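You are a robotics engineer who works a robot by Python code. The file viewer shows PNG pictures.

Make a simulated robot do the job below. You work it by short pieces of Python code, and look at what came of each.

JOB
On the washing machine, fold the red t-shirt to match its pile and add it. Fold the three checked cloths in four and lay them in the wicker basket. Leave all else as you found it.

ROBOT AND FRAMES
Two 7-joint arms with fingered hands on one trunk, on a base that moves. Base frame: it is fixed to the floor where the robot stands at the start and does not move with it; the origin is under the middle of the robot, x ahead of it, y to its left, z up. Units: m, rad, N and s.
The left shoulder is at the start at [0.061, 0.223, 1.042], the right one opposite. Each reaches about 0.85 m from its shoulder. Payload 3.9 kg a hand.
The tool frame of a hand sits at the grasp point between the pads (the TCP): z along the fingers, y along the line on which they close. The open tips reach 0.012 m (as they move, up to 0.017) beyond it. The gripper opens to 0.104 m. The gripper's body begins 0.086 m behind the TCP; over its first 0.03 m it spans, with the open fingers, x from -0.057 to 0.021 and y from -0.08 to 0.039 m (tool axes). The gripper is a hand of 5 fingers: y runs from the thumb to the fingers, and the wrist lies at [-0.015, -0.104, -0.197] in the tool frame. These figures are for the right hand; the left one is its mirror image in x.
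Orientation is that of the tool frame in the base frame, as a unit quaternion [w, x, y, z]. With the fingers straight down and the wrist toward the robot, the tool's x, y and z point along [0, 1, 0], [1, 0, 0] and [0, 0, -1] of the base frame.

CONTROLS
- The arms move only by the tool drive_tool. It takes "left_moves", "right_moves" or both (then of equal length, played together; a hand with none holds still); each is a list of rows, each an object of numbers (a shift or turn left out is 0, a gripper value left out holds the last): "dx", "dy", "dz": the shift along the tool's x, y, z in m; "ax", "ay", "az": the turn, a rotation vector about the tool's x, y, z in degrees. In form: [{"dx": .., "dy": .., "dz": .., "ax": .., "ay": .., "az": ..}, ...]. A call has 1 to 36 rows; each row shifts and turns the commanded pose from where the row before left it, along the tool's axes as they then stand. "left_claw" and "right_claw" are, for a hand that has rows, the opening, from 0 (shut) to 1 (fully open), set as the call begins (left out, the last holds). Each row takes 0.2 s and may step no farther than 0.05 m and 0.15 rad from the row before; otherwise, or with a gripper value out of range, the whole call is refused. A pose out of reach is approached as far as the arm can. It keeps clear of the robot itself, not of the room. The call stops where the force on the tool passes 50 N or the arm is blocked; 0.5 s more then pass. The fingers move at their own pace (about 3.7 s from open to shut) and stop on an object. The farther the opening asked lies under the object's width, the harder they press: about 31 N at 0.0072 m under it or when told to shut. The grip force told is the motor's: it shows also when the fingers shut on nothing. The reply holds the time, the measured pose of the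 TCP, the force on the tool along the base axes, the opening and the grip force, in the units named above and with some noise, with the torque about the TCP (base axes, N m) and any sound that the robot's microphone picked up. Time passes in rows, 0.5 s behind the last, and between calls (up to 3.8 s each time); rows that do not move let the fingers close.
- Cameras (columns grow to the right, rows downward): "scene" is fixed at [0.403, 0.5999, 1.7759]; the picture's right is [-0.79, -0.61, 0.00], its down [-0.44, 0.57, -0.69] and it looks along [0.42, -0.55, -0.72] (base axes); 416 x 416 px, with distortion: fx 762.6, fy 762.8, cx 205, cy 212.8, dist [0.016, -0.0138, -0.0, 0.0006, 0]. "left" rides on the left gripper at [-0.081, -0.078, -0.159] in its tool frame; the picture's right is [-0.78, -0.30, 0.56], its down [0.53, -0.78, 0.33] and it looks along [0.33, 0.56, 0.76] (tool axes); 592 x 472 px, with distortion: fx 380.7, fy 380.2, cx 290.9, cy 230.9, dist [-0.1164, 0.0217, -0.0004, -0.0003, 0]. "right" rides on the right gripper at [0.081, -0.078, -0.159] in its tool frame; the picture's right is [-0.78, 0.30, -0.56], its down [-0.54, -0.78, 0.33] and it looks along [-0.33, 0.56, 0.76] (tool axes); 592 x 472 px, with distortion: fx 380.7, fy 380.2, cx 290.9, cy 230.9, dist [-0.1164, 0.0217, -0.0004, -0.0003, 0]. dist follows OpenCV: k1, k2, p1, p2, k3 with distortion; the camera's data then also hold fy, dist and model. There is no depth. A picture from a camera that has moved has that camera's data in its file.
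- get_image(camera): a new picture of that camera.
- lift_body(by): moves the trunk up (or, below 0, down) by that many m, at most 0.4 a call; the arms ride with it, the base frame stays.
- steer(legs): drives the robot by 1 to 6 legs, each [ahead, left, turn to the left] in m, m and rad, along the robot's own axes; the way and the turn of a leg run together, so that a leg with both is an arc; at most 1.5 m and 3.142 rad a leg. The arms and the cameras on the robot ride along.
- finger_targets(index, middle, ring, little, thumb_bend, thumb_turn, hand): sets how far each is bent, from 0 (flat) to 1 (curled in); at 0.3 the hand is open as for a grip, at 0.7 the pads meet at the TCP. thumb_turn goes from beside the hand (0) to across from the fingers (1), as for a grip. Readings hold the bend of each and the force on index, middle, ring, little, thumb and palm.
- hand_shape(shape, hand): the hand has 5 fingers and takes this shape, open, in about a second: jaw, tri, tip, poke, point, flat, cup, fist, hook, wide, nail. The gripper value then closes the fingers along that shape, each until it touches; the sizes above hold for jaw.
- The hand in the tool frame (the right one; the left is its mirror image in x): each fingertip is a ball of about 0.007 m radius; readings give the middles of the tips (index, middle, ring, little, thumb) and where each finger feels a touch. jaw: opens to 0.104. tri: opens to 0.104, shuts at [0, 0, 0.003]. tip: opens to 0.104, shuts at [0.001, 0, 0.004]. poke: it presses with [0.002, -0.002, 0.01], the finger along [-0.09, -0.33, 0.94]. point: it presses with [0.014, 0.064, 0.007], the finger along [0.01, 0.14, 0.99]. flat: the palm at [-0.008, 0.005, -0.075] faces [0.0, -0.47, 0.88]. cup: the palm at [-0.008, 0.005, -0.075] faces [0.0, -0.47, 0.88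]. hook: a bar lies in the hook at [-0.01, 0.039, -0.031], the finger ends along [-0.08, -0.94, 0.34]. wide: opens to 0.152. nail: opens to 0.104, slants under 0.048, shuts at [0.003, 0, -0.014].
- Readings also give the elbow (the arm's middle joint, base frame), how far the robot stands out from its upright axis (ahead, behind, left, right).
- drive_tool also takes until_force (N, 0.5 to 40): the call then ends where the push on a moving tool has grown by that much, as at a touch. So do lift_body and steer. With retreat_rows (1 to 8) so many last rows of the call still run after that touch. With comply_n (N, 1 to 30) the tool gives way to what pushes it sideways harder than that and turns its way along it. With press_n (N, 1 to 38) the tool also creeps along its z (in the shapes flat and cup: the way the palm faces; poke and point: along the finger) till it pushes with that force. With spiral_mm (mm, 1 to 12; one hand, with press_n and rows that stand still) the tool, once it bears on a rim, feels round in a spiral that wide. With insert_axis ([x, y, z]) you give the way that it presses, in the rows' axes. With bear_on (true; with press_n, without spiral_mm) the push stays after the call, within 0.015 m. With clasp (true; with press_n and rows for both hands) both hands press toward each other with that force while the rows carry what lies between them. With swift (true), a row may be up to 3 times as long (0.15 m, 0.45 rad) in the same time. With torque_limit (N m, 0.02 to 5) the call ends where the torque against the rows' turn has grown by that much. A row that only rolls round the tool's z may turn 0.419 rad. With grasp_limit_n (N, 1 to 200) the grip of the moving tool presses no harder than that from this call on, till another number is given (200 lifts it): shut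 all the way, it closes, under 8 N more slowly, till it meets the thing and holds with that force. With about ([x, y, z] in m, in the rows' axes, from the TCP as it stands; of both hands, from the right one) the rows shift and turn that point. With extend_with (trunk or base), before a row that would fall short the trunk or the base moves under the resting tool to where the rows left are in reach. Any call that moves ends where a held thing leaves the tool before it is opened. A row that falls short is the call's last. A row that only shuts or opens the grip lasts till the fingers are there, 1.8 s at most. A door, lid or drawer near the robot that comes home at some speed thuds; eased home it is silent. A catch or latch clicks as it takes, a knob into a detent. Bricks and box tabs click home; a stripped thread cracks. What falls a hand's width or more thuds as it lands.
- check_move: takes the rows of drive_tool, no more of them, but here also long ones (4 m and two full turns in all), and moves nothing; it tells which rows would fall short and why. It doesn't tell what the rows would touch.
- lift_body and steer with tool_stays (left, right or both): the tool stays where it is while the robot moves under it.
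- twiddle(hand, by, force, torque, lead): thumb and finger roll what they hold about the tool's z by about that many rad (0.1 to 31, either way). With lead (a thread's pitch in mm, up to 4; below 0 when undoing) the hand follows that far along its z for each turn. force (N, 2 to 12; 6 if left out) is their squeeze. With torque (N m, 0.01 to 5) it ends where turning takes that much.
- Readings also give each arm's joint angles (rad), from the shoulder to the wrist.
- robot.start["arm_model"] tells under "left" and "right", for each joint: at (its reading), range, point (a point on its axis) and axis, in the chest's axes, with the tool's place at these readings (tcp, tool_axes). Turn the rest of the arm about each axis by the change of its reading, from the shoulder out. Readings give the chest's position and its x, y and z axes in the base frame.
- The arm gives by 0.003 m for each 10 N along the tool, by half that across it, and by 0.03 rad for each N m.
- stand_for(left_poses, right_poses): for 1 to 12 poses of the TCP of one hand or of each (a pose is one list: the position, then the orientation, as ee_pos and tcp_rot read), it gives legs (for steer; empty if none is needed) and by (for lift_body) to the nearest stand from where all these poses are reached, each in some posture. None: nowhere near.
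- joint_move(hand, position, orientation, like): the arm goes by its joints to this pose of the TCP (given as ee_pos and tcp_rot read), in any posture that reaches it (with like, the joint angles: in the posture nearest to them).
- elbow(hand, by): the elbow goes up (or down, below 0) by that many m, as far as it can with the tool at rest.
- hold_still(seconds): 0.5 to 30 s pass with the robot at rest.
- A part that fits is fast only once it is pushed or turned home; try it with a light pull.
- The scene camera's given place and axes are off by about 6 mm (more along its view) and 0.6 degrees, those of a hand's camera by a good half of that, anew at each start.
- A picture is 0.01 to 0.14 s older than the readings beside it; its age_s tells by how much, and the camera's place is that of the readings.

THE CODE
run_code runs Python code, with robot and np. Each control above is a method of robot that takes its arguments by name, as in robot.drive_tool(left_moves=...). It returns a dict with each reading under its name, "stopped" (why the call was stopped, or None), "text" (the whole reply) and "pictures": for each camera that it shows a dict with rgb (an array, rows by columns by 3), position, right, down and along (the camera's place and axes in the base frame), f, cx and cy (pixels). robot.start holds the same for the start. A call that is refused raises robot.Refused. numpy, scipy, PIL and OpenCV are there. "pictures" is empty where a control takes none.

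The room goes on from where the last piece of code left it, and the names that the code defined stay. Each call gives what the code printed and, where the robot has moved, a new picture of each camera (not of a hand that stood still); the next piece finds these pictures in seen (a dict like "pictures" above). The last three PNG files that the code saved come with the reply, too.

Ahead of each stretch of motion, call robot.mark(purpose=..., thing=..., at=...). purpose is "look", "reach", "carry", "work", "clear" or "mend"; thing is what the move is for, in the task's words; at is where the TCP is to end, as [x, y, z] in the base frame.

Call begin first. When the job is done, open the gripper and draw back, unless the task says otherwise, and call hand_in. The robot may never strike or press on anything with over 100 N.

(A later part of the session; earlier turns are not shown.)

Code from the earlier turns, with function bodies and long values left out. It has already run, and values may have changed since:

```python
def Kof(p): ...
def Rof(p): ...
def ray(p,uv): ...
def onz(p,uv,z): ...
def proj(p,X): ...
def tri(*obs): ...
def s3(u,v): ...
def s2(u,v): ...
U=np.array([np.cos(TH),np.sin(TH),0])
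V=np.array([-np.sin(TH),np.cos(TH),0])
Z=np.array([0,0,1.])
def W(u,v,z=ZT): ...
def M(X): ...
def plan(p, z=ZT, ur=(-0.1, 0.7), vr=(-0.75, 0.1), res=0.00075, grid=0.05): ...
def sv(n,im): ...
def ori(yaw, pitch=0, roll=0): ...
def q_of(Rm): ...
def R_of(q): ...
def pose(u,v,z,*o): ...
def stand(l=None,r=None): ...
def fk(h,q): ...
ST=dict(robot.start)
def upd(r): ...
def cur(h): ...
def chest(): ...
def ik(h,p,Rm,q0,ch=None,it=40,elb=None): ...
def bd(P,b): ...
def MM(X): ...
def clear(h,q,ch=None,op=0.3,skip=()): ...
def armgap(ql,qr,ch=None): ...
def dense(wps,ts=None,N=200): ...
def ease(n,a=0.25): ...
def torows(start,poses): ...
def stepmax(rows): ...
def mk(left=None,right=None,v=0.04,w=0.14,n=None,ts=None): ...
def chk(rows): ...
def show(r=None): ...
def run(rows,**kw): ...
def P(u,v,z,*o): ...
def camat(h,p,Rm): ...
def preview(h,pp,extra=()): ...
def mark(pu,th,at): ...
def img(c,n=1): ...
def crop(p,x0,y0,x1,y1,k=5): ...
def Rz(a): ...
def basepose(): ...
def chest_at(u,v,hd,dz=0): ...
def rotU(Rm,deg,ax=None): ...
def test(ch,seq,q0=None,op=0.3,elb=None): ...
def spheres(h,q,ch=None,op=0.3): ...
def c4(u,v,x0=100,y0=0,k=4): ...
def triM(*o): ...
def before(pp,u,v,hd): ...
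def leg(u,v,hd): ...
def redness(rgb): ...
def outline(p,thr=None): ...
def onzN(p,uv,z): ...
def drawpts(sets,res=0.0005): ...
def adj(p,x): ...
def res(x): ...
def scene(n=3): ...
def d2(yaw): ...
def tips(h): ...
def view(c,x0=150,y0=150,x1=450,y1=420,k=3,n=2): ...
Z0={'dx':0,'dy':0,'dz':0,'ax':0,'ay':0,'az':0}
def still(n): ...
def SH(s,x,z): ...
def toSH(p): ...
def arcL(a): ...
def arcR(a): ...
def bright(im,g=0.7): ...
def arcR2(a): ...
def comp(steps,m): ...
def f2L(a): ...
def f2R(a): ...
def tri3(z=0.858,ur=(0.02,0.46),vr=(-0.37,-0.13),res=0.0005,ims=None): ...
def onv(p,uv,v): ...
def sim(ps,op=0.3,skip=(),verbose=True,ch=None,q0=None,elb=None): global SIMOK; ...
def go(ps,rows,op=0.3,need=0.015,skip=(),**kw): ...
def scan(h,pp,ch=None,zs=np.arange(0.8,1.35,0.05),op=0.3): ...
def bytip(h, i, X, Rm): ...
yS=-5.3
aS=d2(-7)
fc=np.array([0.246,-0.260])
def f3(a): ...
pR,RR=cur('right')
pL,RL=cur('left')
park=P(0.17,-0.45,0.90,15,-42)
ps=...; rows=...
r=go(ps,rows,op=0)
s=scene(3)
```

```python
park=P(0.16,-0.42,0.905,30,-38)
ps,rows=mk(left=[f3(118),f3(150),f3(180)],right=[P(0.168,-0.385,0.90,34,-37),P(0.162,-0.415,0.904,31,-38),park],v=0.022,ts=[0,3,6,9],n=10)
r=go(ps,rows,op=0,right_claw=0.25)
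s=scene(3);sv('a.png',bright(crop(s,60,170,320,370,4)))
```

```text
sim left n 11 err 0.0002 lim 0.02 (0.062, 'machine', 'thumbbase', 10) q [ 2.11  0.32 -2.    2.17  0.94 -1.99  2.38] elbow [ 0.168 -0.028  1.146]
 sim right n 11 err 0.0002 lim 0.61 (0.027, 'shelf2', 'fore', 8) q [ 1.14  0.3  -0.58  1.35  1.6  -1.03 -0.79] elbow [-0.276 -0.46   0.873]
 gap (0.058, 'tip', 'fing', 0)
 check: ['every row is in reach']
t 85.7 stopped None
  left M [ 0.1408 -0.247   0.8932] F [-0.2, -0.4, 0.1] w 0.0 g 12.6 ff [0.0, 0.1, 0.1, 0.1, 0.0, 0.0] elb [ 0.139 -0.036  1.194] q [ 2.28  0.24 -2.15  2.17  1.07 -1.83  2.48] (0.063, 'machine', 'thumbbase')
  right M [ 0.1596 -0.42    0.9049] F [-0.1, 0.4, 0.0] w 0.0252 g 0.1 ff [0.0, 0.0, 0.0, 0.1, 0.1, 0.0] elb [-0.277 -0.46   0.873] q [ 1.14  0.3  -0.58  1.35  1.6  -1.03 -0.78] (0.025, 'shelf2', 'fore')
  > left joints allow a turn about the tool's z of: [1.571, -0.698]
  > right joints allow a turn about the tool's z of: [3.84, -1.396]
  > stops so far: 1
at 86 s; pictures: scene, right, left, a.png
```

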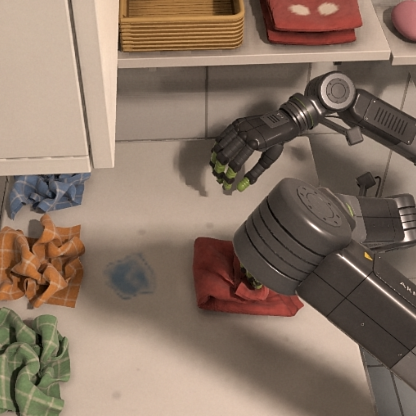

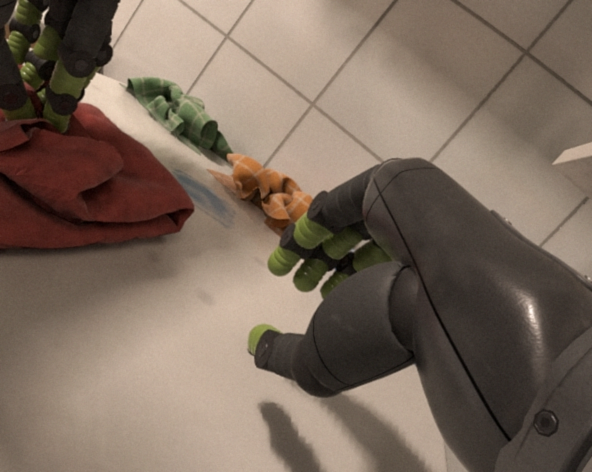

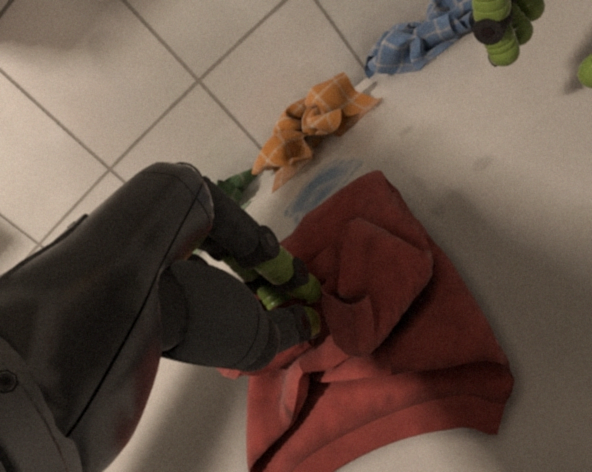

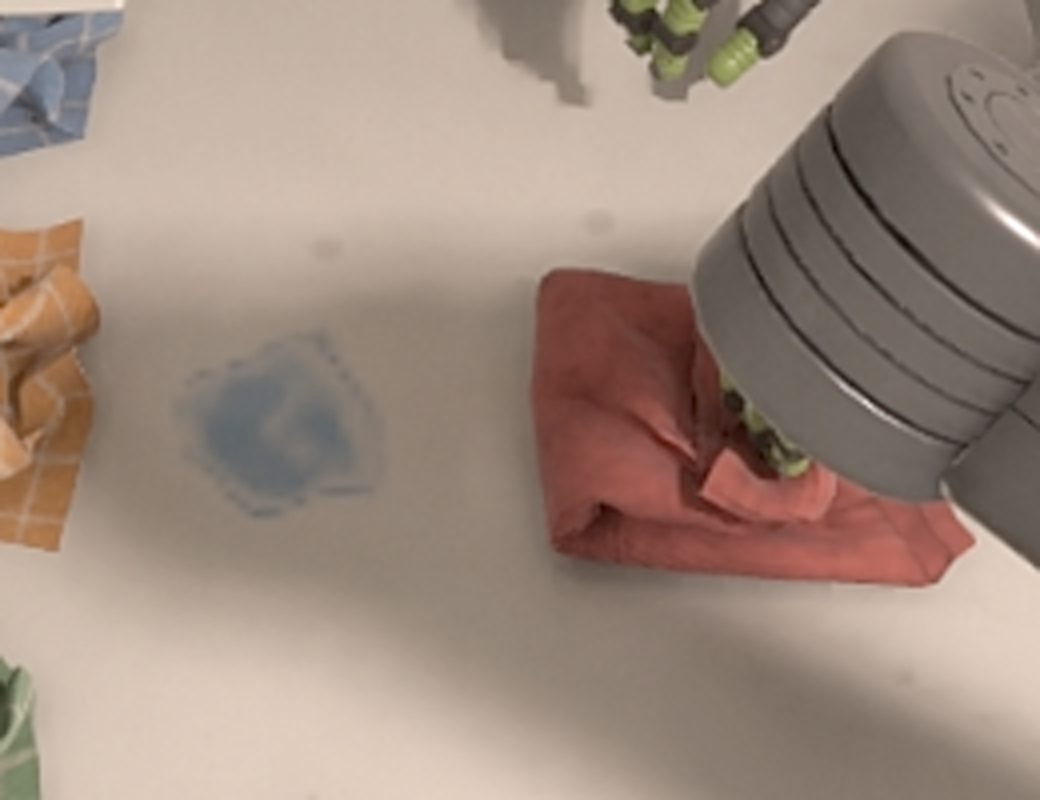

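```python
mark('clear','red t-shirt',W(0.21,-0.255,0.96))
wp=[P(0.135,-0.246,0.897,-7,-15),P(0.118,-0.244,0.897,-7,2),P(0.065,-0.238,0.895,-7,10),P(0.075,-0.238,0.94,-10,8),P(0.19,-0.245,0.975,-12,8)]
ps,rows=mk(left=wp,v=0.03,ts=[0,3,6,12,15,21],n=22)
r=go(ps,rows,op=0.3,left_claw=0.3)
l=img('left',3);s=scene(3);rr=img('right',3)
sv('a.png',tri3(z=0.865,ur=(0.02,0.3),vr=(-0.37,-0.13),ims=(l,s)));sv('b.png',bright(crop(rr,0,60,240,280,4)))
```

```text
sim left n 22 err 0.0001 lim 0.19 (0.063, 'machine', 'thumbbase', 0) q [ 2.33  0.62 -1.87  1.8   1.53 -1.57  1.64] elbow [0.182 0.082 1.188]
 gap (0.072, 'cam', 'cam', 0)
 check: ['every row is in reach']
t 91.5 stopped None
  left M [ 0.1897 -0.2441  0.9747] F [0.0, -0.3, 0.5] w 0.0309 g 0.0 ff [0.1, 0.1, 0.1, 0.1, 0.0, 0.0] elb [0.181 0.084 1.188] q [ 2.33  0.63 -1.86  1.8   1.53 -1.57  1.65] (0.113, 'cupboard', 'elbow')
  right M [ 0.1597 -0.4201  0.9048] F [-0.1, 0.1, 0.0] w 0.0252 g 0.0 ff [0.1, 0.0, 0.0, 0.1, 0.1, 0.0] elb [-0.277 -0.46   0.873] q [ 1.14  0.3  -0.58  1.35  1.6  -1.03 -0.78] (0.025, 'shelf2', 'fore')
  > left joints allow a turn about the tool's z of: [2.967, -1.745]
  > stops so far: 1
at 92 s; pictures: scene, left, a.png, b.png
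```

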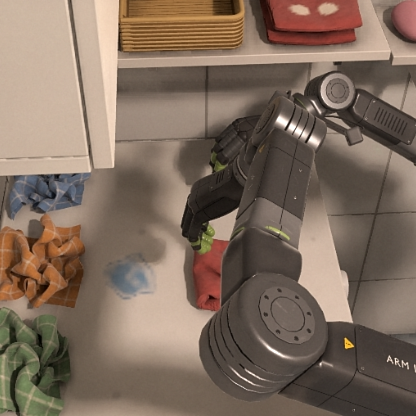

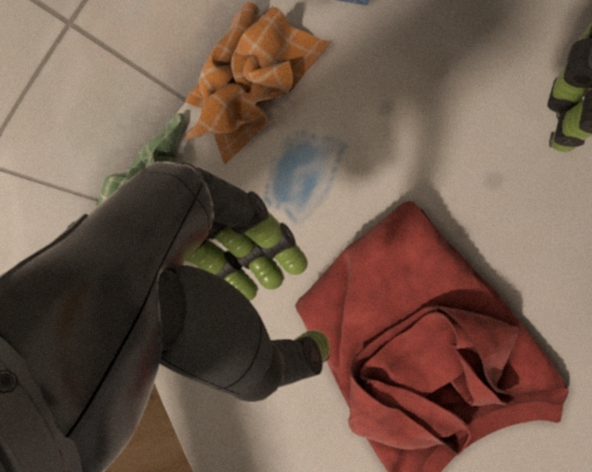

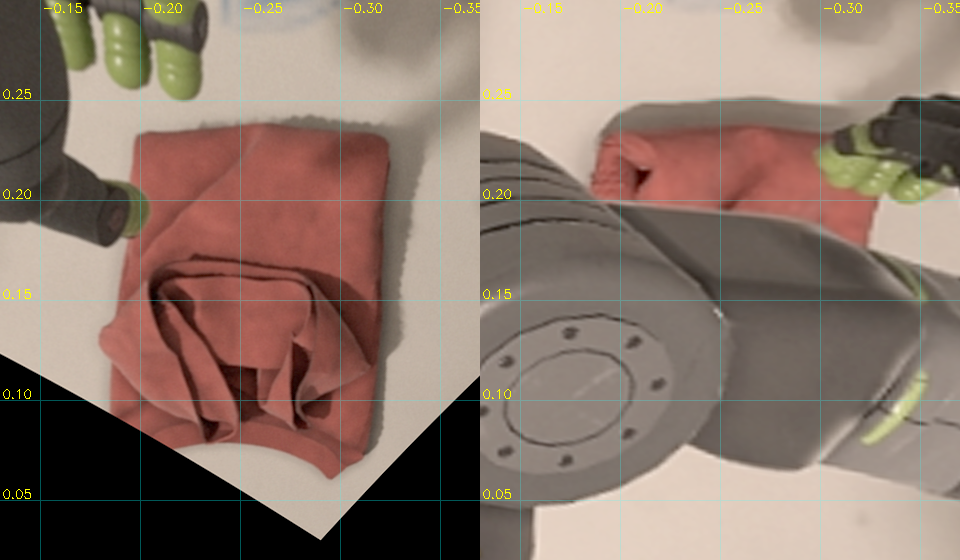

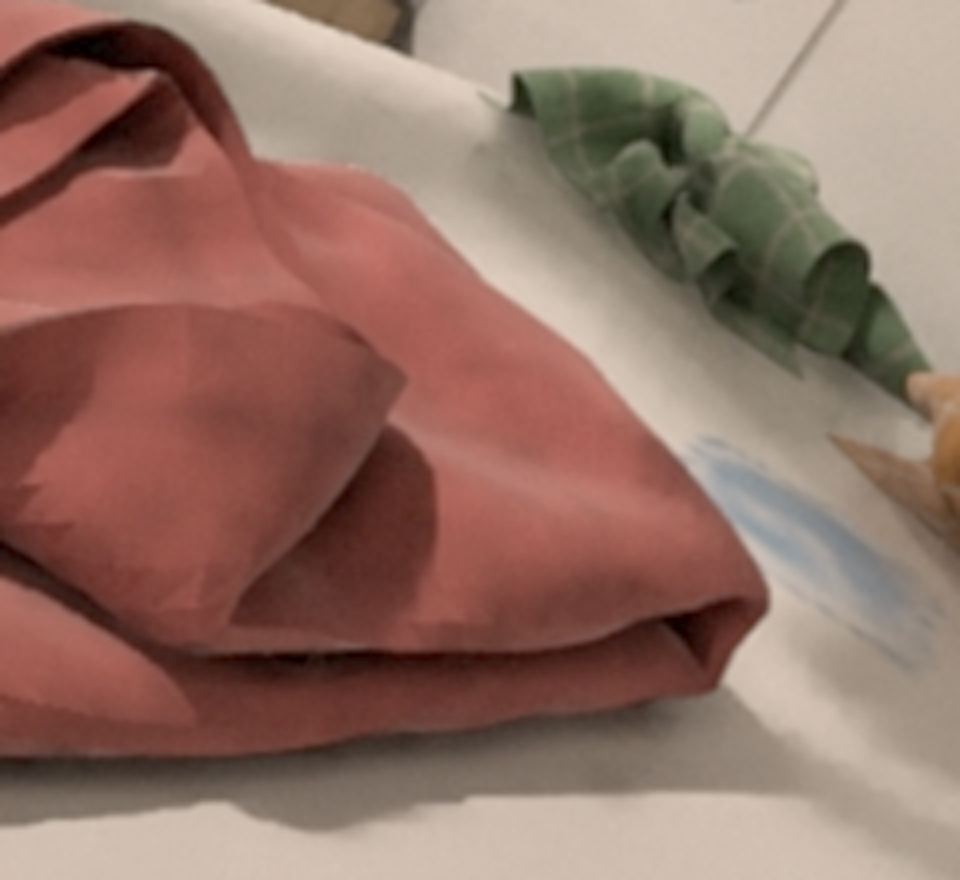

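```python
print('fold right corner',triM((l,(411,202)),(rr,(191,210))))
print('hem right corner',triM((l,(517,328)),(rr,(101,155))))
print('hem left',triM((l,(352,362)),(rr,(25,66))))
print('fold left corner',triM((l,(297,305)),(rr,(92,103))))
sv('a.png',bright(crop(l,280,190,592,472,4)))
```

```text
fold right corner (array([ 0.2229, -0.3217,  0.8779]), [0.001, 0.001])
hem right corner (array([ 0.1173, -0.3151,  0.9112]), [0.0013, 0.0013])
hem left (array([ 0.1529, -0.2168,  0.9009]), [0.0105, 0.0105])
fold left corner (array([ 0.219 , -0.2048,  0.8863]), [0.005, 0.005])
at 92 s; pictures: a.png
```

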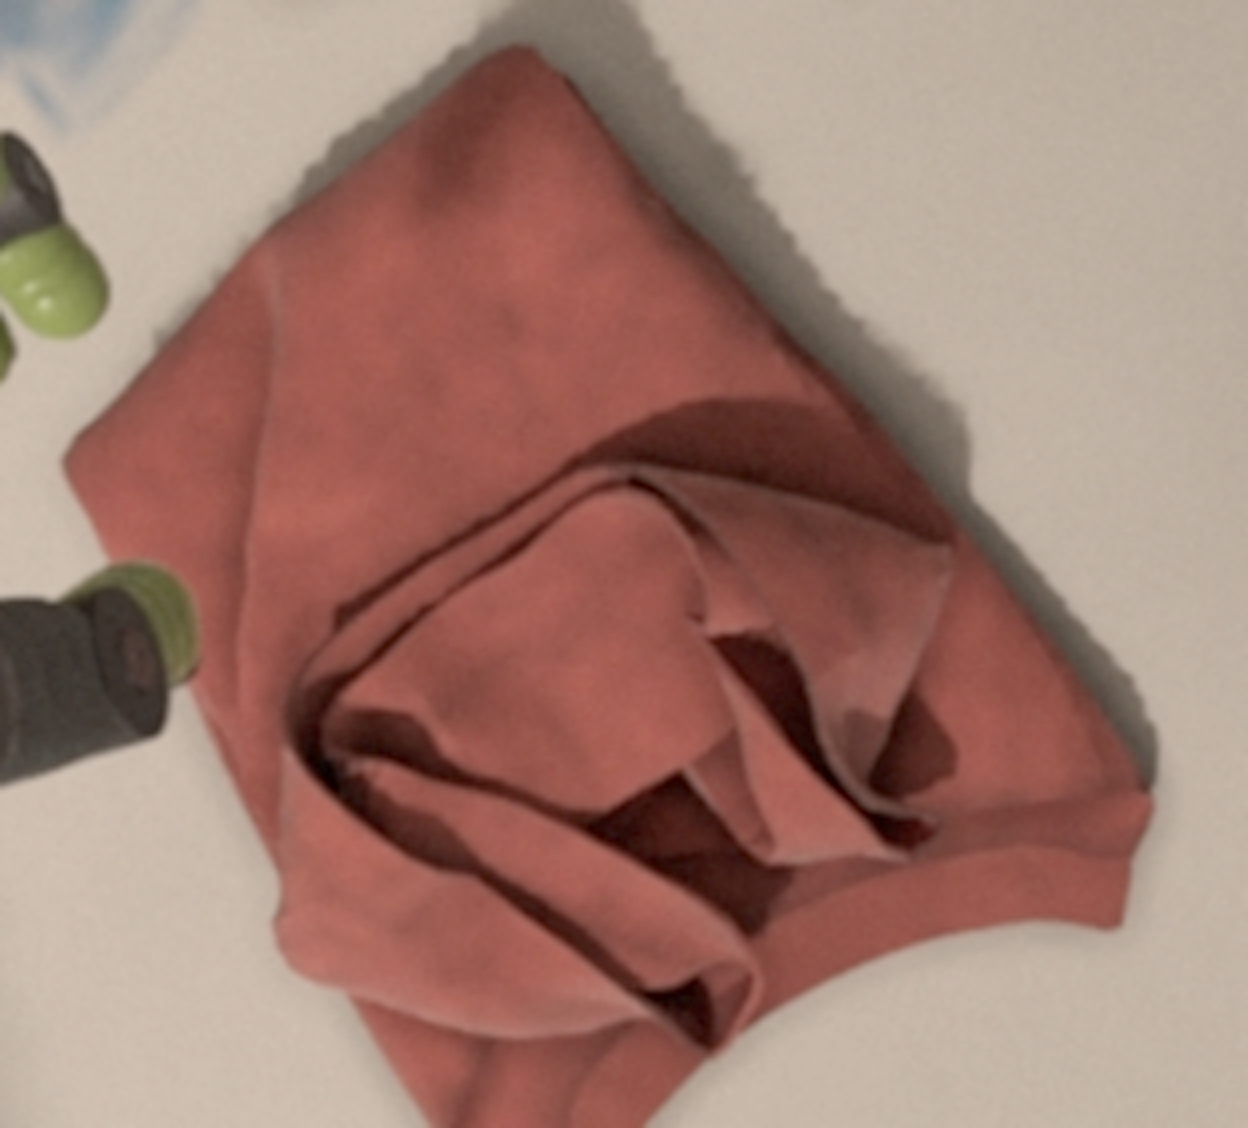

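```python
def tipsat(op): 
    g=0.007+0.052*op;return np.array([[0.006,g,0.004],[-0.011,g,0.0045],[-0.028,g,0],[-0.043,g+0.002,-0.012],[0,-g-0.001,0.003]])
def tipto(h,i,X,Rm,op): return X-Rm@(tipsat(op)[i]*[1 if h=='right' else -1,1,1]),Rm
Rh=rotU(ori(25,-22),22);Rk=ori(-5,30)
hr=[tipto('right',4,W(0.206,-0.335,0.905),Rh,0.12),tipto('right',4,W(0.208,-0.312,0.885),Rh,0.12)]
hl=[tipto('left',1,W(0.205,-0.246,0.925),ori(-6,26),0.6),tipto('left',1,W(0.186,-0.246,0.887),Rk,0.6)]
ps,rows=mk(left=hl,right=hr,v=0.022,ts=[0,2,3])
mark('work','red t-shirt',hl[1][0])
r=go(ps,rows,op=0.4,left_claw=0.6,right_claw=0.12)
if r:
    p,Rm=cur('right');r=run({'right':torows((p,Rm),[(p-Z*0.003*(i+1),Rm) for i in range(7)])},until_force=2);show(r)
print(tips('left'),tips('right'))
sv('a.png',np.hstack([bright(view('left',200,150,500,472,k=2)),bright(view('right',100,100,400,422,k=2))]))
```

```text
sim left n 11 err 0.0002 lim 0.42 (0.097, 'machine', 'knuck', 10) q [ 2.15  0.61 -1.84  1.66  1.77 -1.52  1.66] elbow [0.197 0.061 1.145]
 sim right n 11 err 0.0002 lim 0.49 (0.013, 'shelf1', 'fore', 3) q [ 1.22  0.09 -0.74  1.23  1.46 -0.98 -0.33] elbow [-0.212 -0.423  0.887]
 gap (0.032, 'knuck', 'fing', 10)
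NOT RUN: clearance 0.013
[[ 0.209  -0.2542  0.9688]
 [ 0.2146 -0.2387  0.967 ]
 [ 0.2169 -0.2236  0.9715]
 [ 0.2244 -0.2086  0.9832]
 [ 0.1662 -0.2408  0.9755]] [[ 0.1725 -0.4062  0.9139]
 [ 0.1811 -0.4201  0.9135]
 [ 0.1879 -0.4353  0.9176]
 [ 0.1899 -0.4521  0.9277]
 [ 0.147  -0.4276  0.8902]]
at 92 s; pictures: a.png
```

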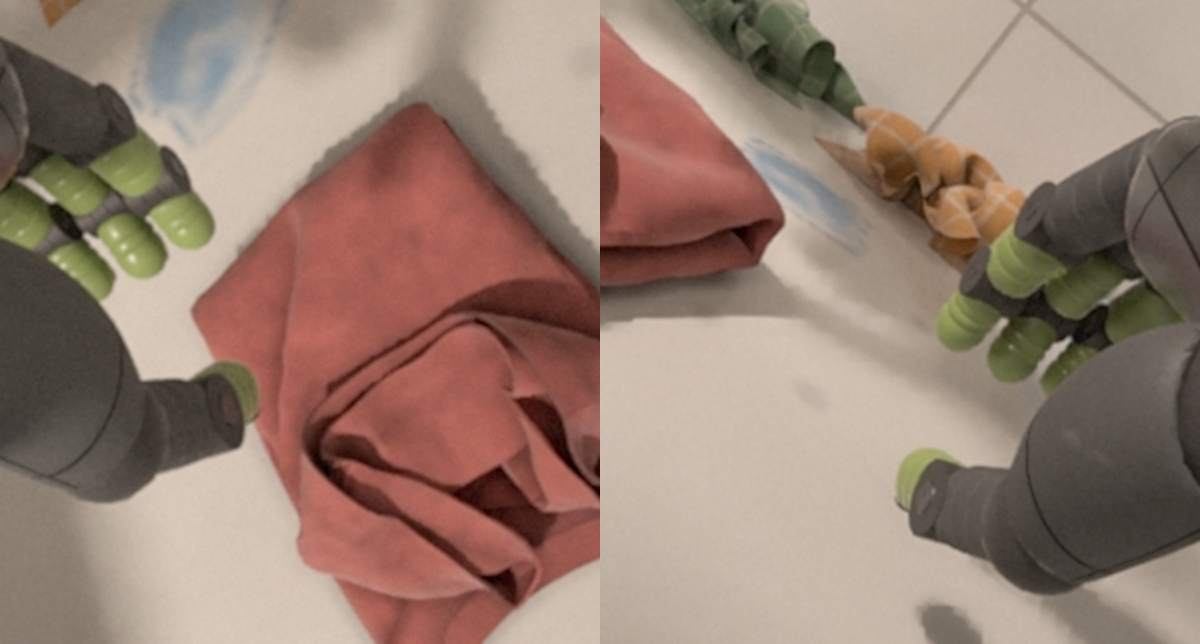

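```python
Rh=rotU(ori(22,-32),14)
hr=[tipto('right',4,W(0.203,-0.335,0.898),Rh,0.12),tipto('right',4,W(0.208,-0.311,0.885),Rh,0.12)]
ps,rows=mk(left=hl,right=hr,v=0.022,ts=[0,2,3])
r=go(ps,rows,op=0.3,left_claw=0.6,right_claw=0.12)
if r:
    p,Rm=cur('right');r=run({'right':torows((p,Rm),[(p-Z*0.003*(i+1),Rm) for i in range(7)])},until_force=2);show(r)
print(tips('left'),tips('right'))
sv('a.png',np.hstack([bright(view('left',200,150,500,472,k=2)),bright(view('right',100,100,400,422,k=2))]))
```

```text
sim left n 11 err 0.0002 lim 0.42 (0.097, 'machine', 'knuck', 10) q [ 2.15  0.61 -1.84  1.66  1.77 -1.52  1.66] elbow [0.197 0.061 1.145]
 sim right n 11 err 0.0002 lim 0.53 (0.028, 'shelf1', 'fore', 1) q [ 1.12  0.13 -0.74  1.42  1.28 -0.83 -0.26] elbow [-0.233 -0.421  0.861]
 gap (0.026, 'knuck', 'fing', 10)
 check: ['every row is in reach']
t 94.3 stopped None
  left M [ 0.1549 -0.2542  0.9096] F [0.1, 0.1, 0.5] w 0.0612 g 0.1 ff [0.1, 0.1, 0.0, 0.0, 0.0, 0.0] elb [0.196 0.063 1.147] q [ 2.15  0.61 -1.84  1.67  1.76 -1.52  1.67] (0.098, 'machine', 'knuck')
  right M [ 0.2181 -0.3093  0.8957] F [-0.1, -0.3, 0.0] w 0.0116 g 0.0 ff [0.0, 0.0, 0.0, 0.0, 0.0, 0.1] elb [-0.235 -0.419  0.86 ] q [ 1.11  0.13 -0.73  1.43  1.27 -0.83 -0.26] (0.054, 'machine', 'thumbbase')
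  > left joints allow a turn about the tool's z of: [2.967, -1.396]
  > right joints allow a turn about the tool's z of: [1.92, -1.396]
  > stops so far: 1
t 96.4 stopped stopped in row 7 (right hand): the force on the tool changed by as much as was asked; the commanded pose now lies on the row's line, as far along as the tool got
  left M [ 0.155  -0.2543  0.9096] F [0.0, 0.1, 0.3] w 0.0612 g 0.1 ff [0.1, 0.1, 0.1, 0.1, 0.0, 0.0] elb [0.196 0.063 1.147] q [ 2.15  0.61 -1.84  1.67  1.76 -1.52  1.67] (0.098, 'machine', 'knuck')
  right M [ 0.2182 -0.3101  0.8769] F [0.0, 0.3, 1.5] w 0.0139 g 0.0 ff [0.1, 0.0, 0.0, 0.0, 0.0, 0.0] elb [-0.238 -0.415  0.851] q [ 1.08  0.13 -0.73  1.41  1.28 -0.81 -0.31] (0.036, 'machine', 'thumbbase')
  > right joints allow a turn about the tool's z of: [1.92, -1.222]
  > stops so far: 1
  > stopped in row 7 (right hand): the force on the tool changed by as much as was asked; the commanded pose now lies on the row's line, as far along as the tool got
[[ 0.1851 -0.2631  0.8877]
 [ 0.1869 -0.2464  0.8871]
 [ 0.191  -0.2307  0.8899]
 [ 0.2005 -0.2149  0.8992]
 [ 0.1197 -0.2515  0.9259]] [[ 0.228  -0.3006  0.8827]
 [ 0.2338 -0.3163  0.8792]
 [ 0.2396 -0.3324  0.879 ]
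 [ 0.2406 -0.3501  0.8862]
 [ 0.2085 -0.3118  0.8684]]
at 96 s; pictures: scene, right, left, a.png
```

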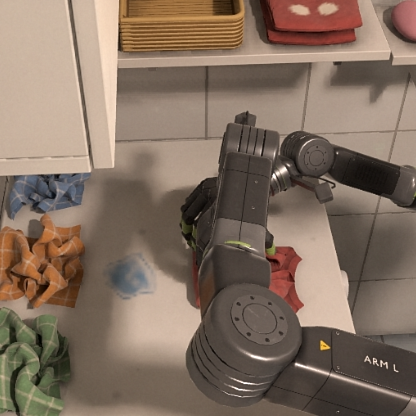

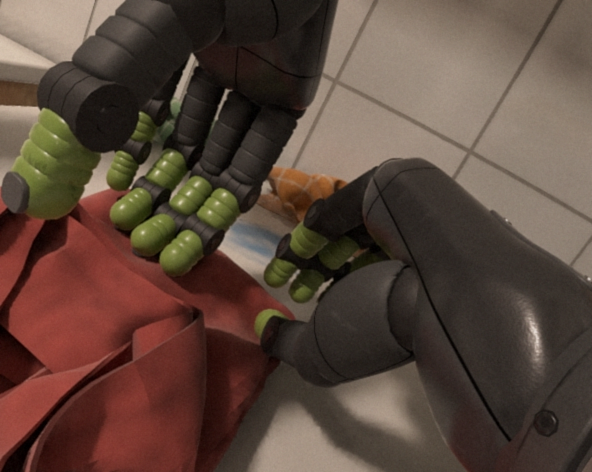

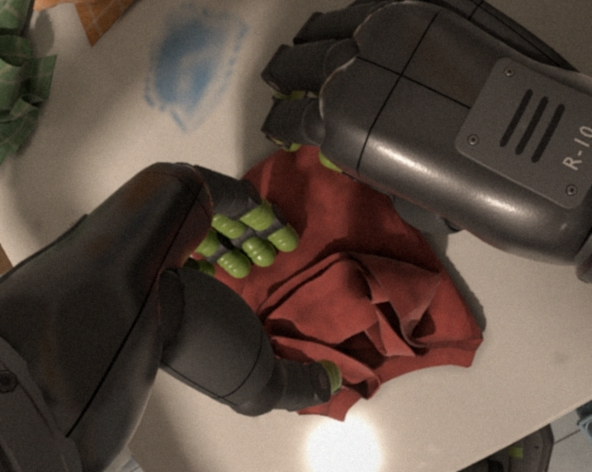

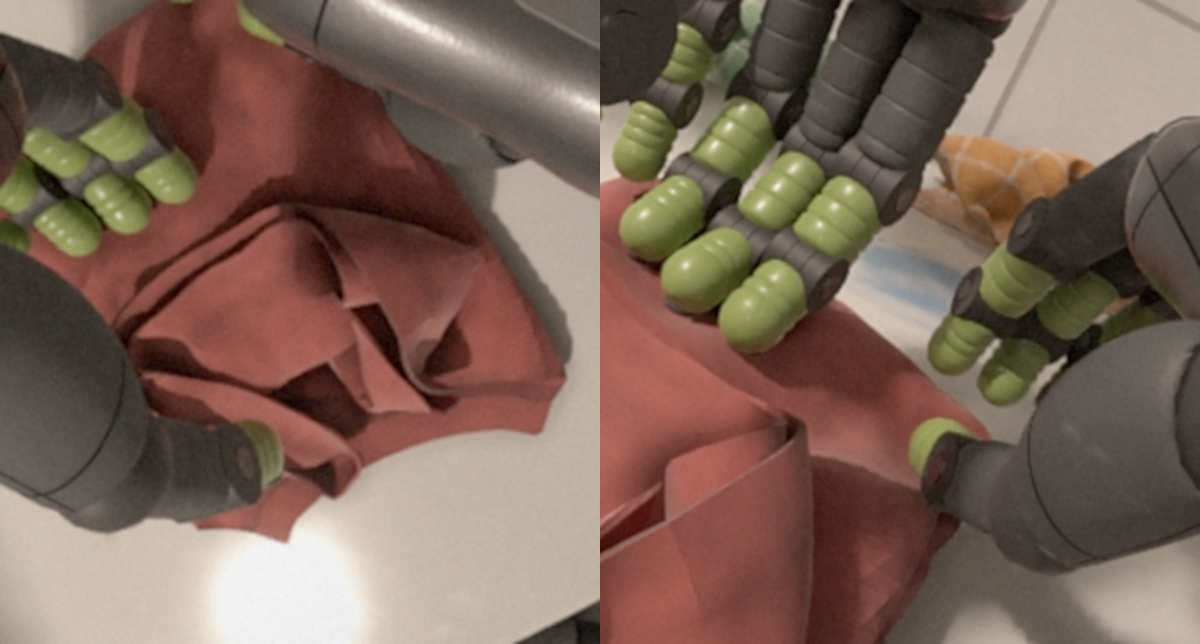

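```python
wp=[tipto('left',1,W(0.165,-0.245,0.8835),Rk,0.6),tipto('left',1,W(0.12,-0.241,0.887),Rk,0.6),tipto('left',1,W(0.085,-0.237,0.884),ori(-5,24),0.6),tipto('left',1,W(0.062,-0.235,0.879),ori(-5,20),0.6)]
ps,rows=mk(left=wp,v=0.016)
r=go(ps,rows,op=0.6)
sv('a.png',bright(view('left',150,100,550,472,k=3)))
```

```text
sim left n 11 err 0.0002 lim 0.47 (0.092, 'machine', 'knuck', 10) q [ 2.24  0.43 -1.84  2.04  1.7  -1.51  2.21] elbow [0.171 0.015 1.181]
 gap (0.027, 'thumbbase', 'cam', 7)
 check: ['every row is in reach']
t 99.2 stopped None
  left M [ 0.0267 -0.2428  0.8962] F [0.2, -0.2, 0.6] w 0.0612 g 0.1 ff [0.0, 0.1, 0.1, 0.1, 0.0, 0.0] elb [0.17  0.016 1.181] q [ 2.24  0.43 -1.83  2.05  1.71 -1.51  2.21] (0.093, 'machine', 'knuck')
  right M [ 0.2181 -0.3103  0.8776] F [0.1, 0.3, 1.7] w 0.0129 g 0.1 ff [0.1, 0.0, 0.1, 0.0, 0.0, 0.0] elb [-0.238 -0.415  0.851] q [ 1.08  0.13 -0.73  1.41  1.28 -0.81 -0.3 ] (0.036, 'machine', 'thumbbase')
  > left joints allow a turn about the tool's z of: [4.712, -1.571]
  > stops so far: 1
at 99 s; pictures: scene, left, a.png
```

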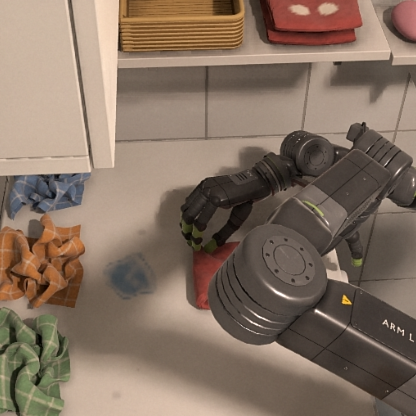

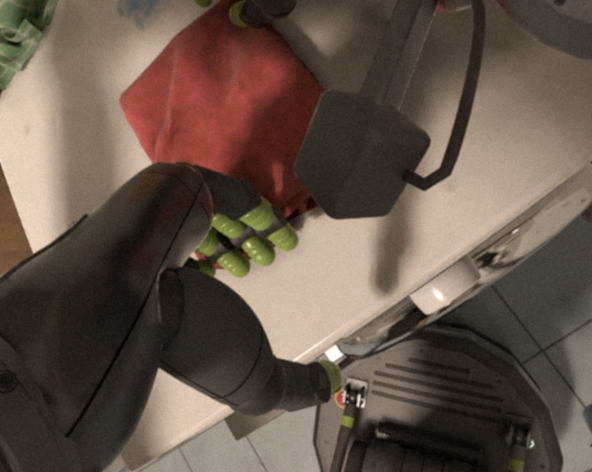

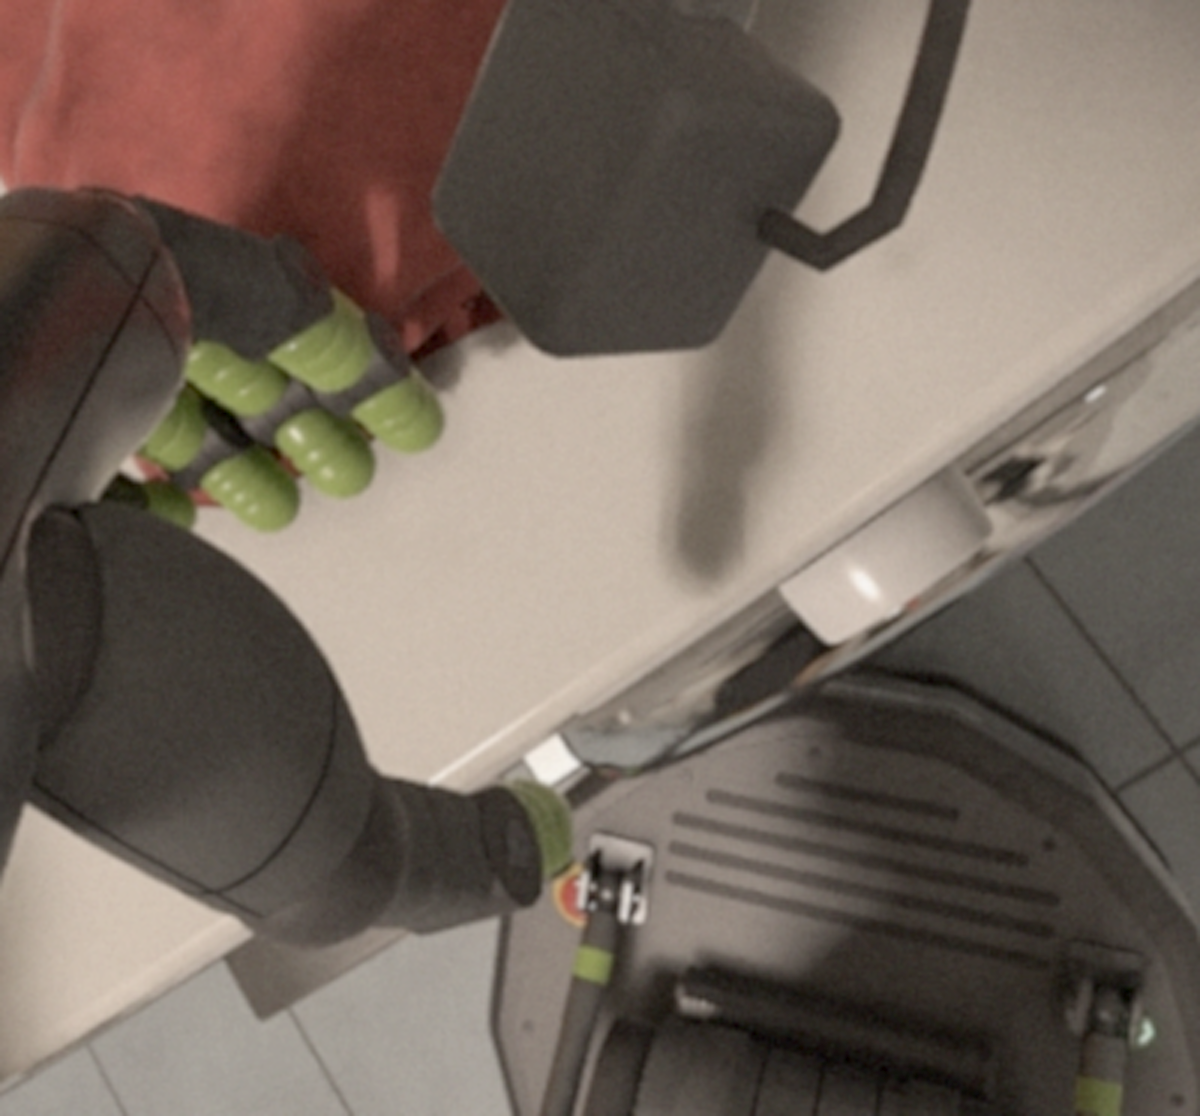

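```python
pR,RR=cur('right');pL,RL=cur('left')
park=P(0.20,-0.435,0.895,6,-43)
ps,rows=mk(left=[(pL+0.035*Z+0.004*V,RL),P(0.10,-0.245,0.965,-7,20),P(0.21,-0.258,0.945,-7,20)],
  right=[(pR+0.018*Z-0.012*V,rotU(ori(20,-35),11)),P(0.205,-0.40,0.897,10,-42),park],v=0.035,ts=[0,3,7,12],n=12)
mark('reach','red t-shirt',W(0.215,-0.26,0.87))
r=go(ps,rows,op=0.3,left_claw=0.42,right_claw=0.25)
l=img('left',3);s=scene(3);rr=img('right',3)
sv('a.png',tri3(z=0.868,ur=(0.02,0.3),vr=(-0.37,-0.13),ims=(l,s)))
```

```text
sim left n 12 err 0.0002 lim 0.40 (0.096, 'machine', 'knuck', 0) q [ 2.21  0.6  -1.86  1.57  1.65 -1.55  1.55] elbow [0.191 0.064 1.162]
 sim right n 12 err 0.0002 lim 0.53 (0.037, 'machine', 'thumbbase', 0) q [ 1.04  0.28 -0.66  1.51  1.01 -0.66 -0.24] elbow [-0.284 -0.443  0.846]
 gap (0.031, 'palm', 'cam', 0)
 check: ['every row is in reach']
t 101.9 stopped None
  left M [ 0.2099 -0.2583  0.9458] F [-0.2, -0.3, 0.5] w 0.0439 g 0.1 ff [0.1, 0.1, 0.0, 0.1, 0.0, 0.0] elb [0.19  0.064 1.163] q [ 2.21  0.6  -1.84  1.58  1.64 -1.56  1.56] (0.117, 'cupboard', 'elbow')
  right M [ 0.2003 -0.4349  0.8953] F [-0.1, 0.5, 0.0] w 0.0279 g 0.0 ff [0.1, 0.0, 0.0, 0.1, 0.0, 0.0] elb [-0.285 -0.443  0.846] q [ 1.03  0.28 -0.66  1.52  1.   -0.66 -0.24] (0.048, 'machine', 'thumbbase')
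  > left joints allow a turn about the tool's z of: [2.793, -1.396]
  > right joints allow a turn about the tool's z of: [1.222, -2.618]
  > stops so far: 1
at 102 s; pictures: scene, right, left, a.png
```

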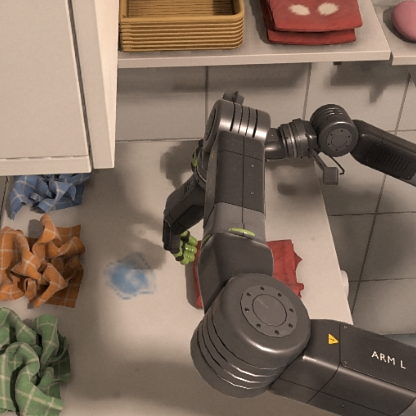

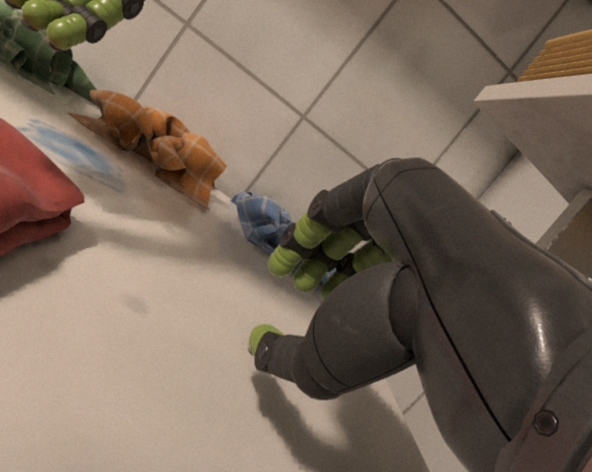

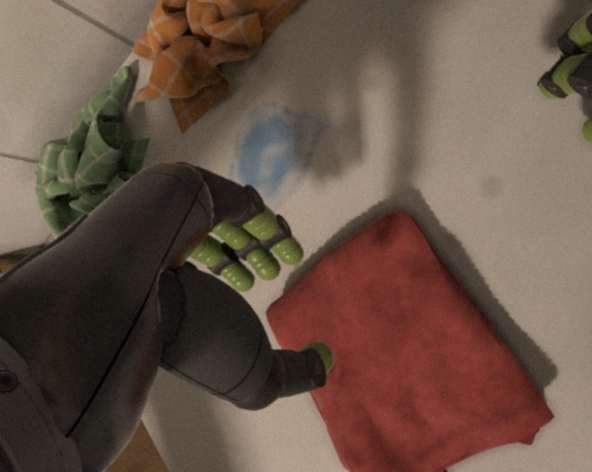

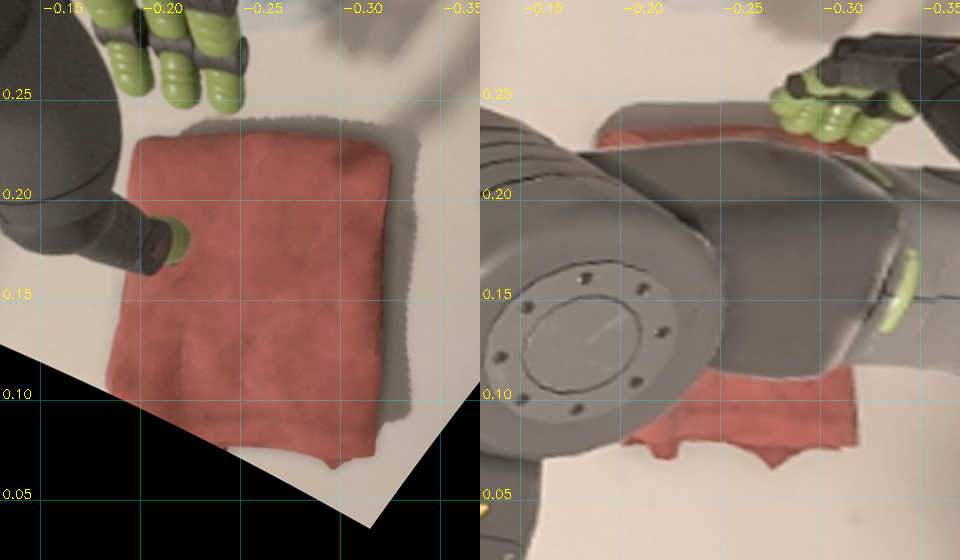

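```python
Rg=ori(-4,27)
wp=[tipto('left',1,W(0.247,-0.254,0.885),ori(-4,26),0.38),tipto('left',1,W(0.244,-0.254,0.8595),Rg,0.38)]
ps,rows=mk(left=wp,v=0.015)
r=go(ps,rows,op=0.38,left_claw=0.38,grasp_limit_n=15);print(tips('left'))
a0=bright(view('left',200,180,450,430,k=2))
if r and abs(ST['left_wrist_force'][2])<4:
    p,Rm=cur('left');e=W(0.2125,M(p)[1]+0.001,0.8675)
    rows={'left':torows((p,Rm),[(p+(e-p)*t,Rm) for t in(0.25,0.5,0.72,0.9,1,1,1,1)])}
    r=run(rows,left_claw=0);show(r);print(tips('left'),ST['left_fingertips'])
sv('a.png',np.hstack([a0,bright(view('left',200,180,450,430,k=2))]))
```

```text
sim left n 7 err 0.0002 lim 0.45 (0.065, 'machine', 'knuck', 6) q [ 2.06  0.6  -1.87  1.48  1.66 -1.47  1.53] elbow [0.203 0.053 1.122]
 gap (0.096, 'cam', 'knuck', 6)
 check: ['every row is in reach']
t 103.7 stopped None
  left M [ 0.2214 -0.2642  0.8755] F [-0.2, 0.1, 0.5] w 0.0377 g 0.1 ff [0.0, 0.0, 0.0, 0.1, 0.1, 0.0] elb [0.201 0.055 1.125] q [ 2.06  0.6  -1.87  1.49  1.66 -1.46  1.53] (0.067, 'machine', 'knuck')
  right M [ 0.2001 -0.4349  0.895 ] F [0.2, 0.6, 0.2] w 0.0279 g 0.1 ff [0.1, 0.1, 0.0, 0.0, 0.0, 0.1] elb [-0.286 -0.442  0.848] q [ 1.03  0.28 -0.66  1.52  1.01 -0.66 -0.25] (0.047, 'machine', 'thumbbase')
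  > left joints allow a turn about the tool's z of: [2.618, -1.222]
  > stops so far: 1
[[ 0.2422 -0.2723  0.8594]
 [ 0.2446 -0.2547  0.8597]
 [ 0.2476 -0.239   0.8635]
 [ 0.2573 -0.2242  0.8725]
 [ 0.1955 -0.262   0.8853]]
t 105.8 stopped None
  left M [ 0.2119 -0.2631  0.8682] F [-0.3, -0.8, 2.1] w 0.0 g 14.9 ff [0.0, 0.0, 0.0, 0.1, 0.1, 0.1] elb [0.202 0.056 1.122] q [ 2.05  0.6  -1.87  1.53  1.65 -1.45  1.57] (0.06, 'machine', 'knuck')
  right M [ 0.2001 -0.4349  0.895 ] F [0.2, 0.7, 0.2] w 0.0279 g 0.0 ff [0.0, 0.0, 0.0, 0.0, 0.0, 0.0] elb [-0.286 -0.442  0.848] q [ 1.03  0.28 -0.66  1.52  1.01 -0.66 -0.25] (0.048, 'machine', 'thumbbase')
  > left joints allow a turn about the tool's z of: [2.618, -1.222]
  > stops so far: 1
[[ 0.2142 -0.27    0.8615]
 [ 0.2142 -0.252   0.862 ]
 [ 0.2135 -0.2362  0.8678]
 [ 0.2218 -0.2213  0.878 ]
 [ 0.1985 -0.2618  0.8701]] [[-0.0067, 0.0055, 0.0047], [0.0112, 0.0041, 0.0048], [0.0269, -0.0002, 0.0005], [0.0424, 0.0016, -0.0119], [0.0003, -0.0129, 0.0044]]
at 106 s; pictures: scene, left, a.png
```

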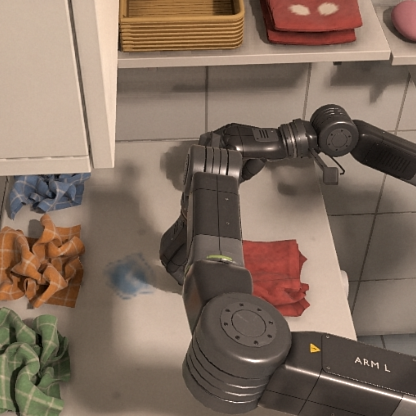

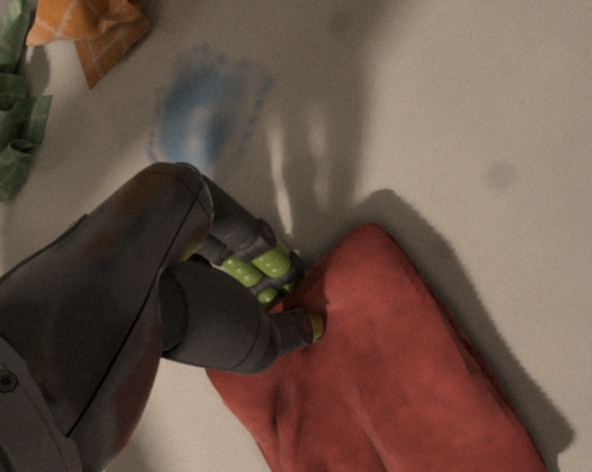

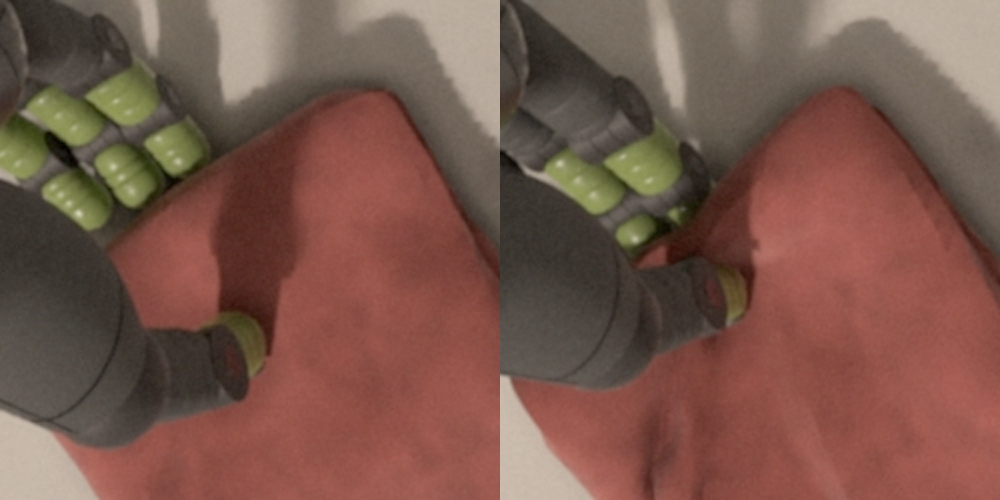

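```python
wp=[P(0.203,-0.263,0.925,-4,27),P(0.165,-0.26,1.0,-6,18),P(0.135,-0.265,1.06,-20,5),P(0.12,-0.28,1.095,-45,-8)]
ps,rows=mk(left=wp,v=0.028,w=0.1)
mark('carry','red t-shirt',W(0.03,-0.535,1.15))
r=go(ps,rows,op=0)
s=scene(3);sv('a.png',bright(crop(s,130,60,390,360,4)))
```

```text
sim left n 21 err 0.0002 lim 0.32 (0.063, 'machine', 'knuck', 0) q [ 2.46  0.61 -1.65  1.9   1.48 -1.45  1.27] elbow [0.163 0.095 1.225]
 gap (0.092, 'cam', 'knuck', 0)
 check: ['every row is in reach']
t 110.7 stopped None
  left M [ 0.1197 -0.2798  1.0941] F [0.2, 0.0, -0.2] w 0.0 g 15.0 ff [0.0, 0.1, 0.0, 0.0, 0.0, 0.0] elb [0.161 0.096 1.225] q [ 2.47  0.61 -1.65  1.9   1.48 -1.45  1.27] (0.115, 'cupboard', 'elbow')
  right M [ 0.2001 -0.4351  0.8949] F [0.2, 0.7, 0.4] w 0.0279 g 0.0 ff [0.0, 0.0, 0.0, 0.1, 0.0, 0.0] elb [-0.285 -0.443  0.846] q [ 1.03  0.28 -0.66  1.52  1.01 -0.66 -0.24] (0.047, 'machine', 'thumbbase')
  > left joints allow a turn about the tool's z of: [2.618, -2.269]
  > stops so far: 1
at 111 s; pictures: scene, left, a.png
```

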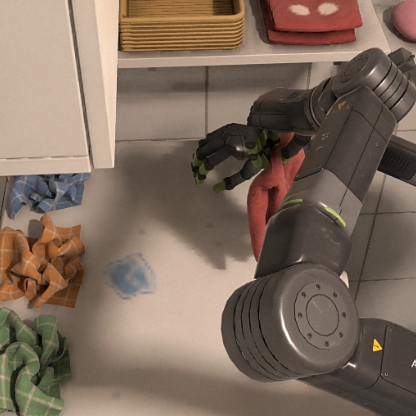

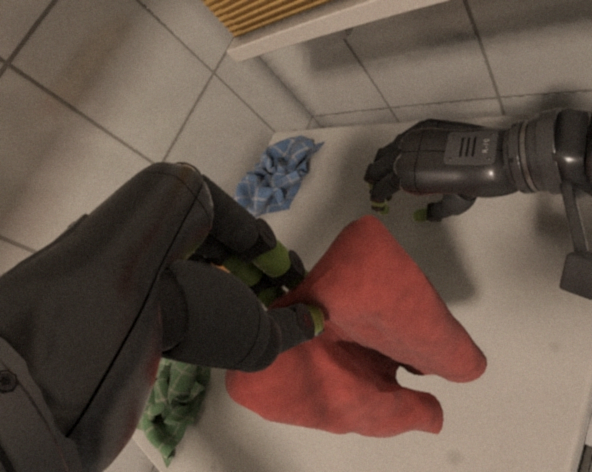

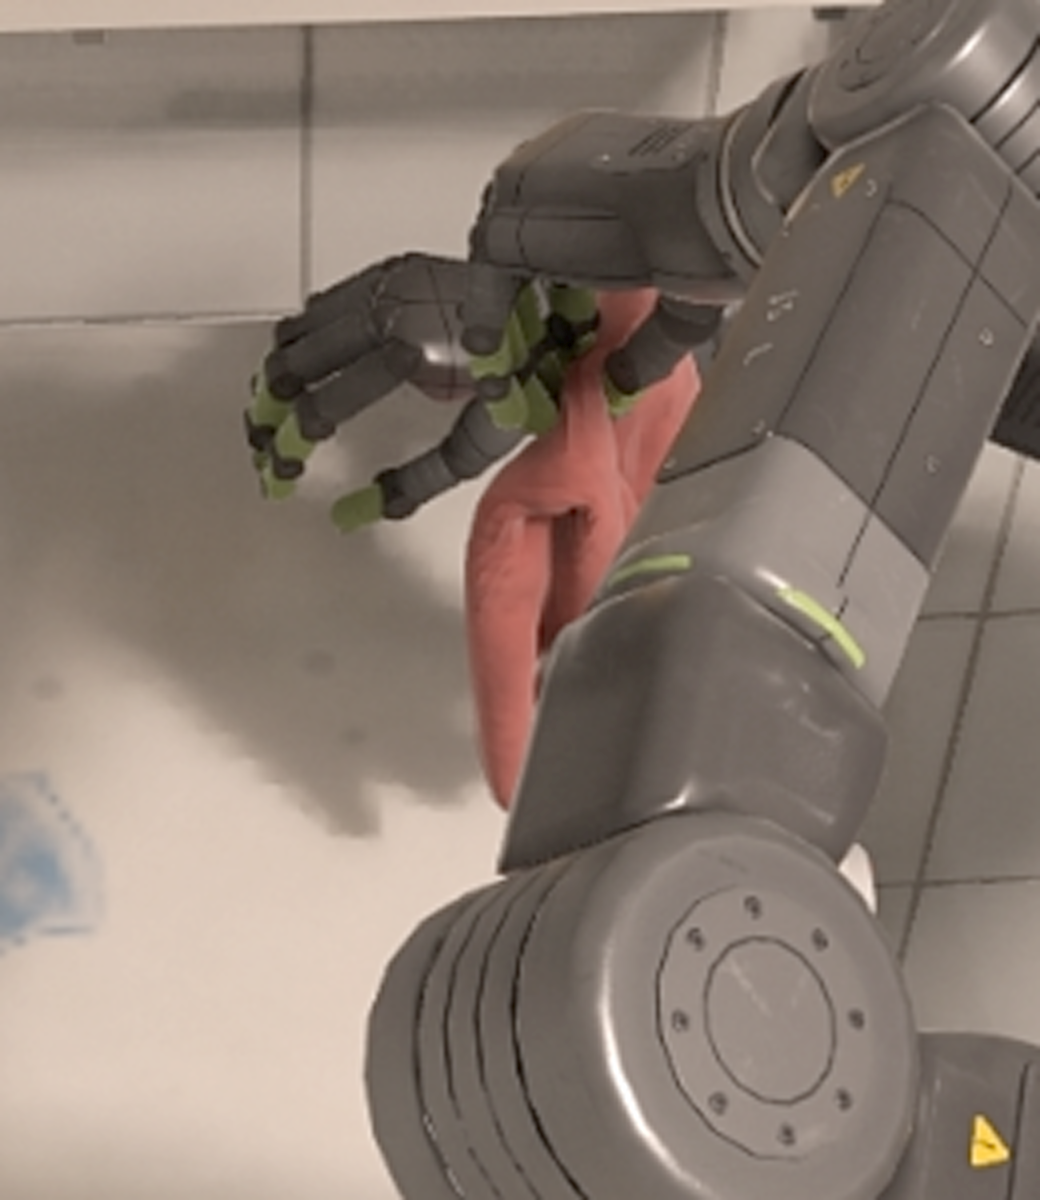

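```python
l=img('left',4)
sv('a.png',bright(crop(l,200,190,520,460,4)))
p,Rm=cur('left')
def tool(X): return np.round(Rm.T@(X-p),3)
for n,uv,z in[('Rbot',(485,365),0.93),('Rbot2',(465,381),0.93),('groove',(398,372),0.93),('Lbot',(441,415),0.93),('Lbot2',(380,437),0.93),('Rtop',(372,216),1.085),('Ltop',(228,378),1.085)]:
    print(n,tool(onz(l,uv,z)),M(onz(l,uv,z)))
print('cam',M(l['position']))
sv('b.png',bright(plan(l,z=0.93,ur=(-0.02,0.22),vr=(-0.38,-0.16),res=0.0003)))
```

```text
Rbot [-0.05  -0.049  0.159] [ 0.0655 -0.2967  0.93  ]
Rbot2 [-0.032 -0.054  0.158] [ 0.0756 -0.2806  0.93  ]
groove [ 0.014 -0.026  0.162] [ 0.1281 -0.268   0.93  ]
Lbot [-0.004 -0.069  0.156] [ 0.0842 -0.2507  0.93  ]
Lbot2 [ 0.048 -0.066  0.156] [ 0.1231 -0.2151  0.93  ]
Rtop [-0.053  0.025  0.013] [ 0.101  -0.3357  1.085 ]
Ltop [ 0.059 -0.017  0.007] [ 0.1502 -0.2272  1.085 ]
cam [-0.0091 -0.2664  1.2406]
at 111 s; pictures: a.png, b.png
```

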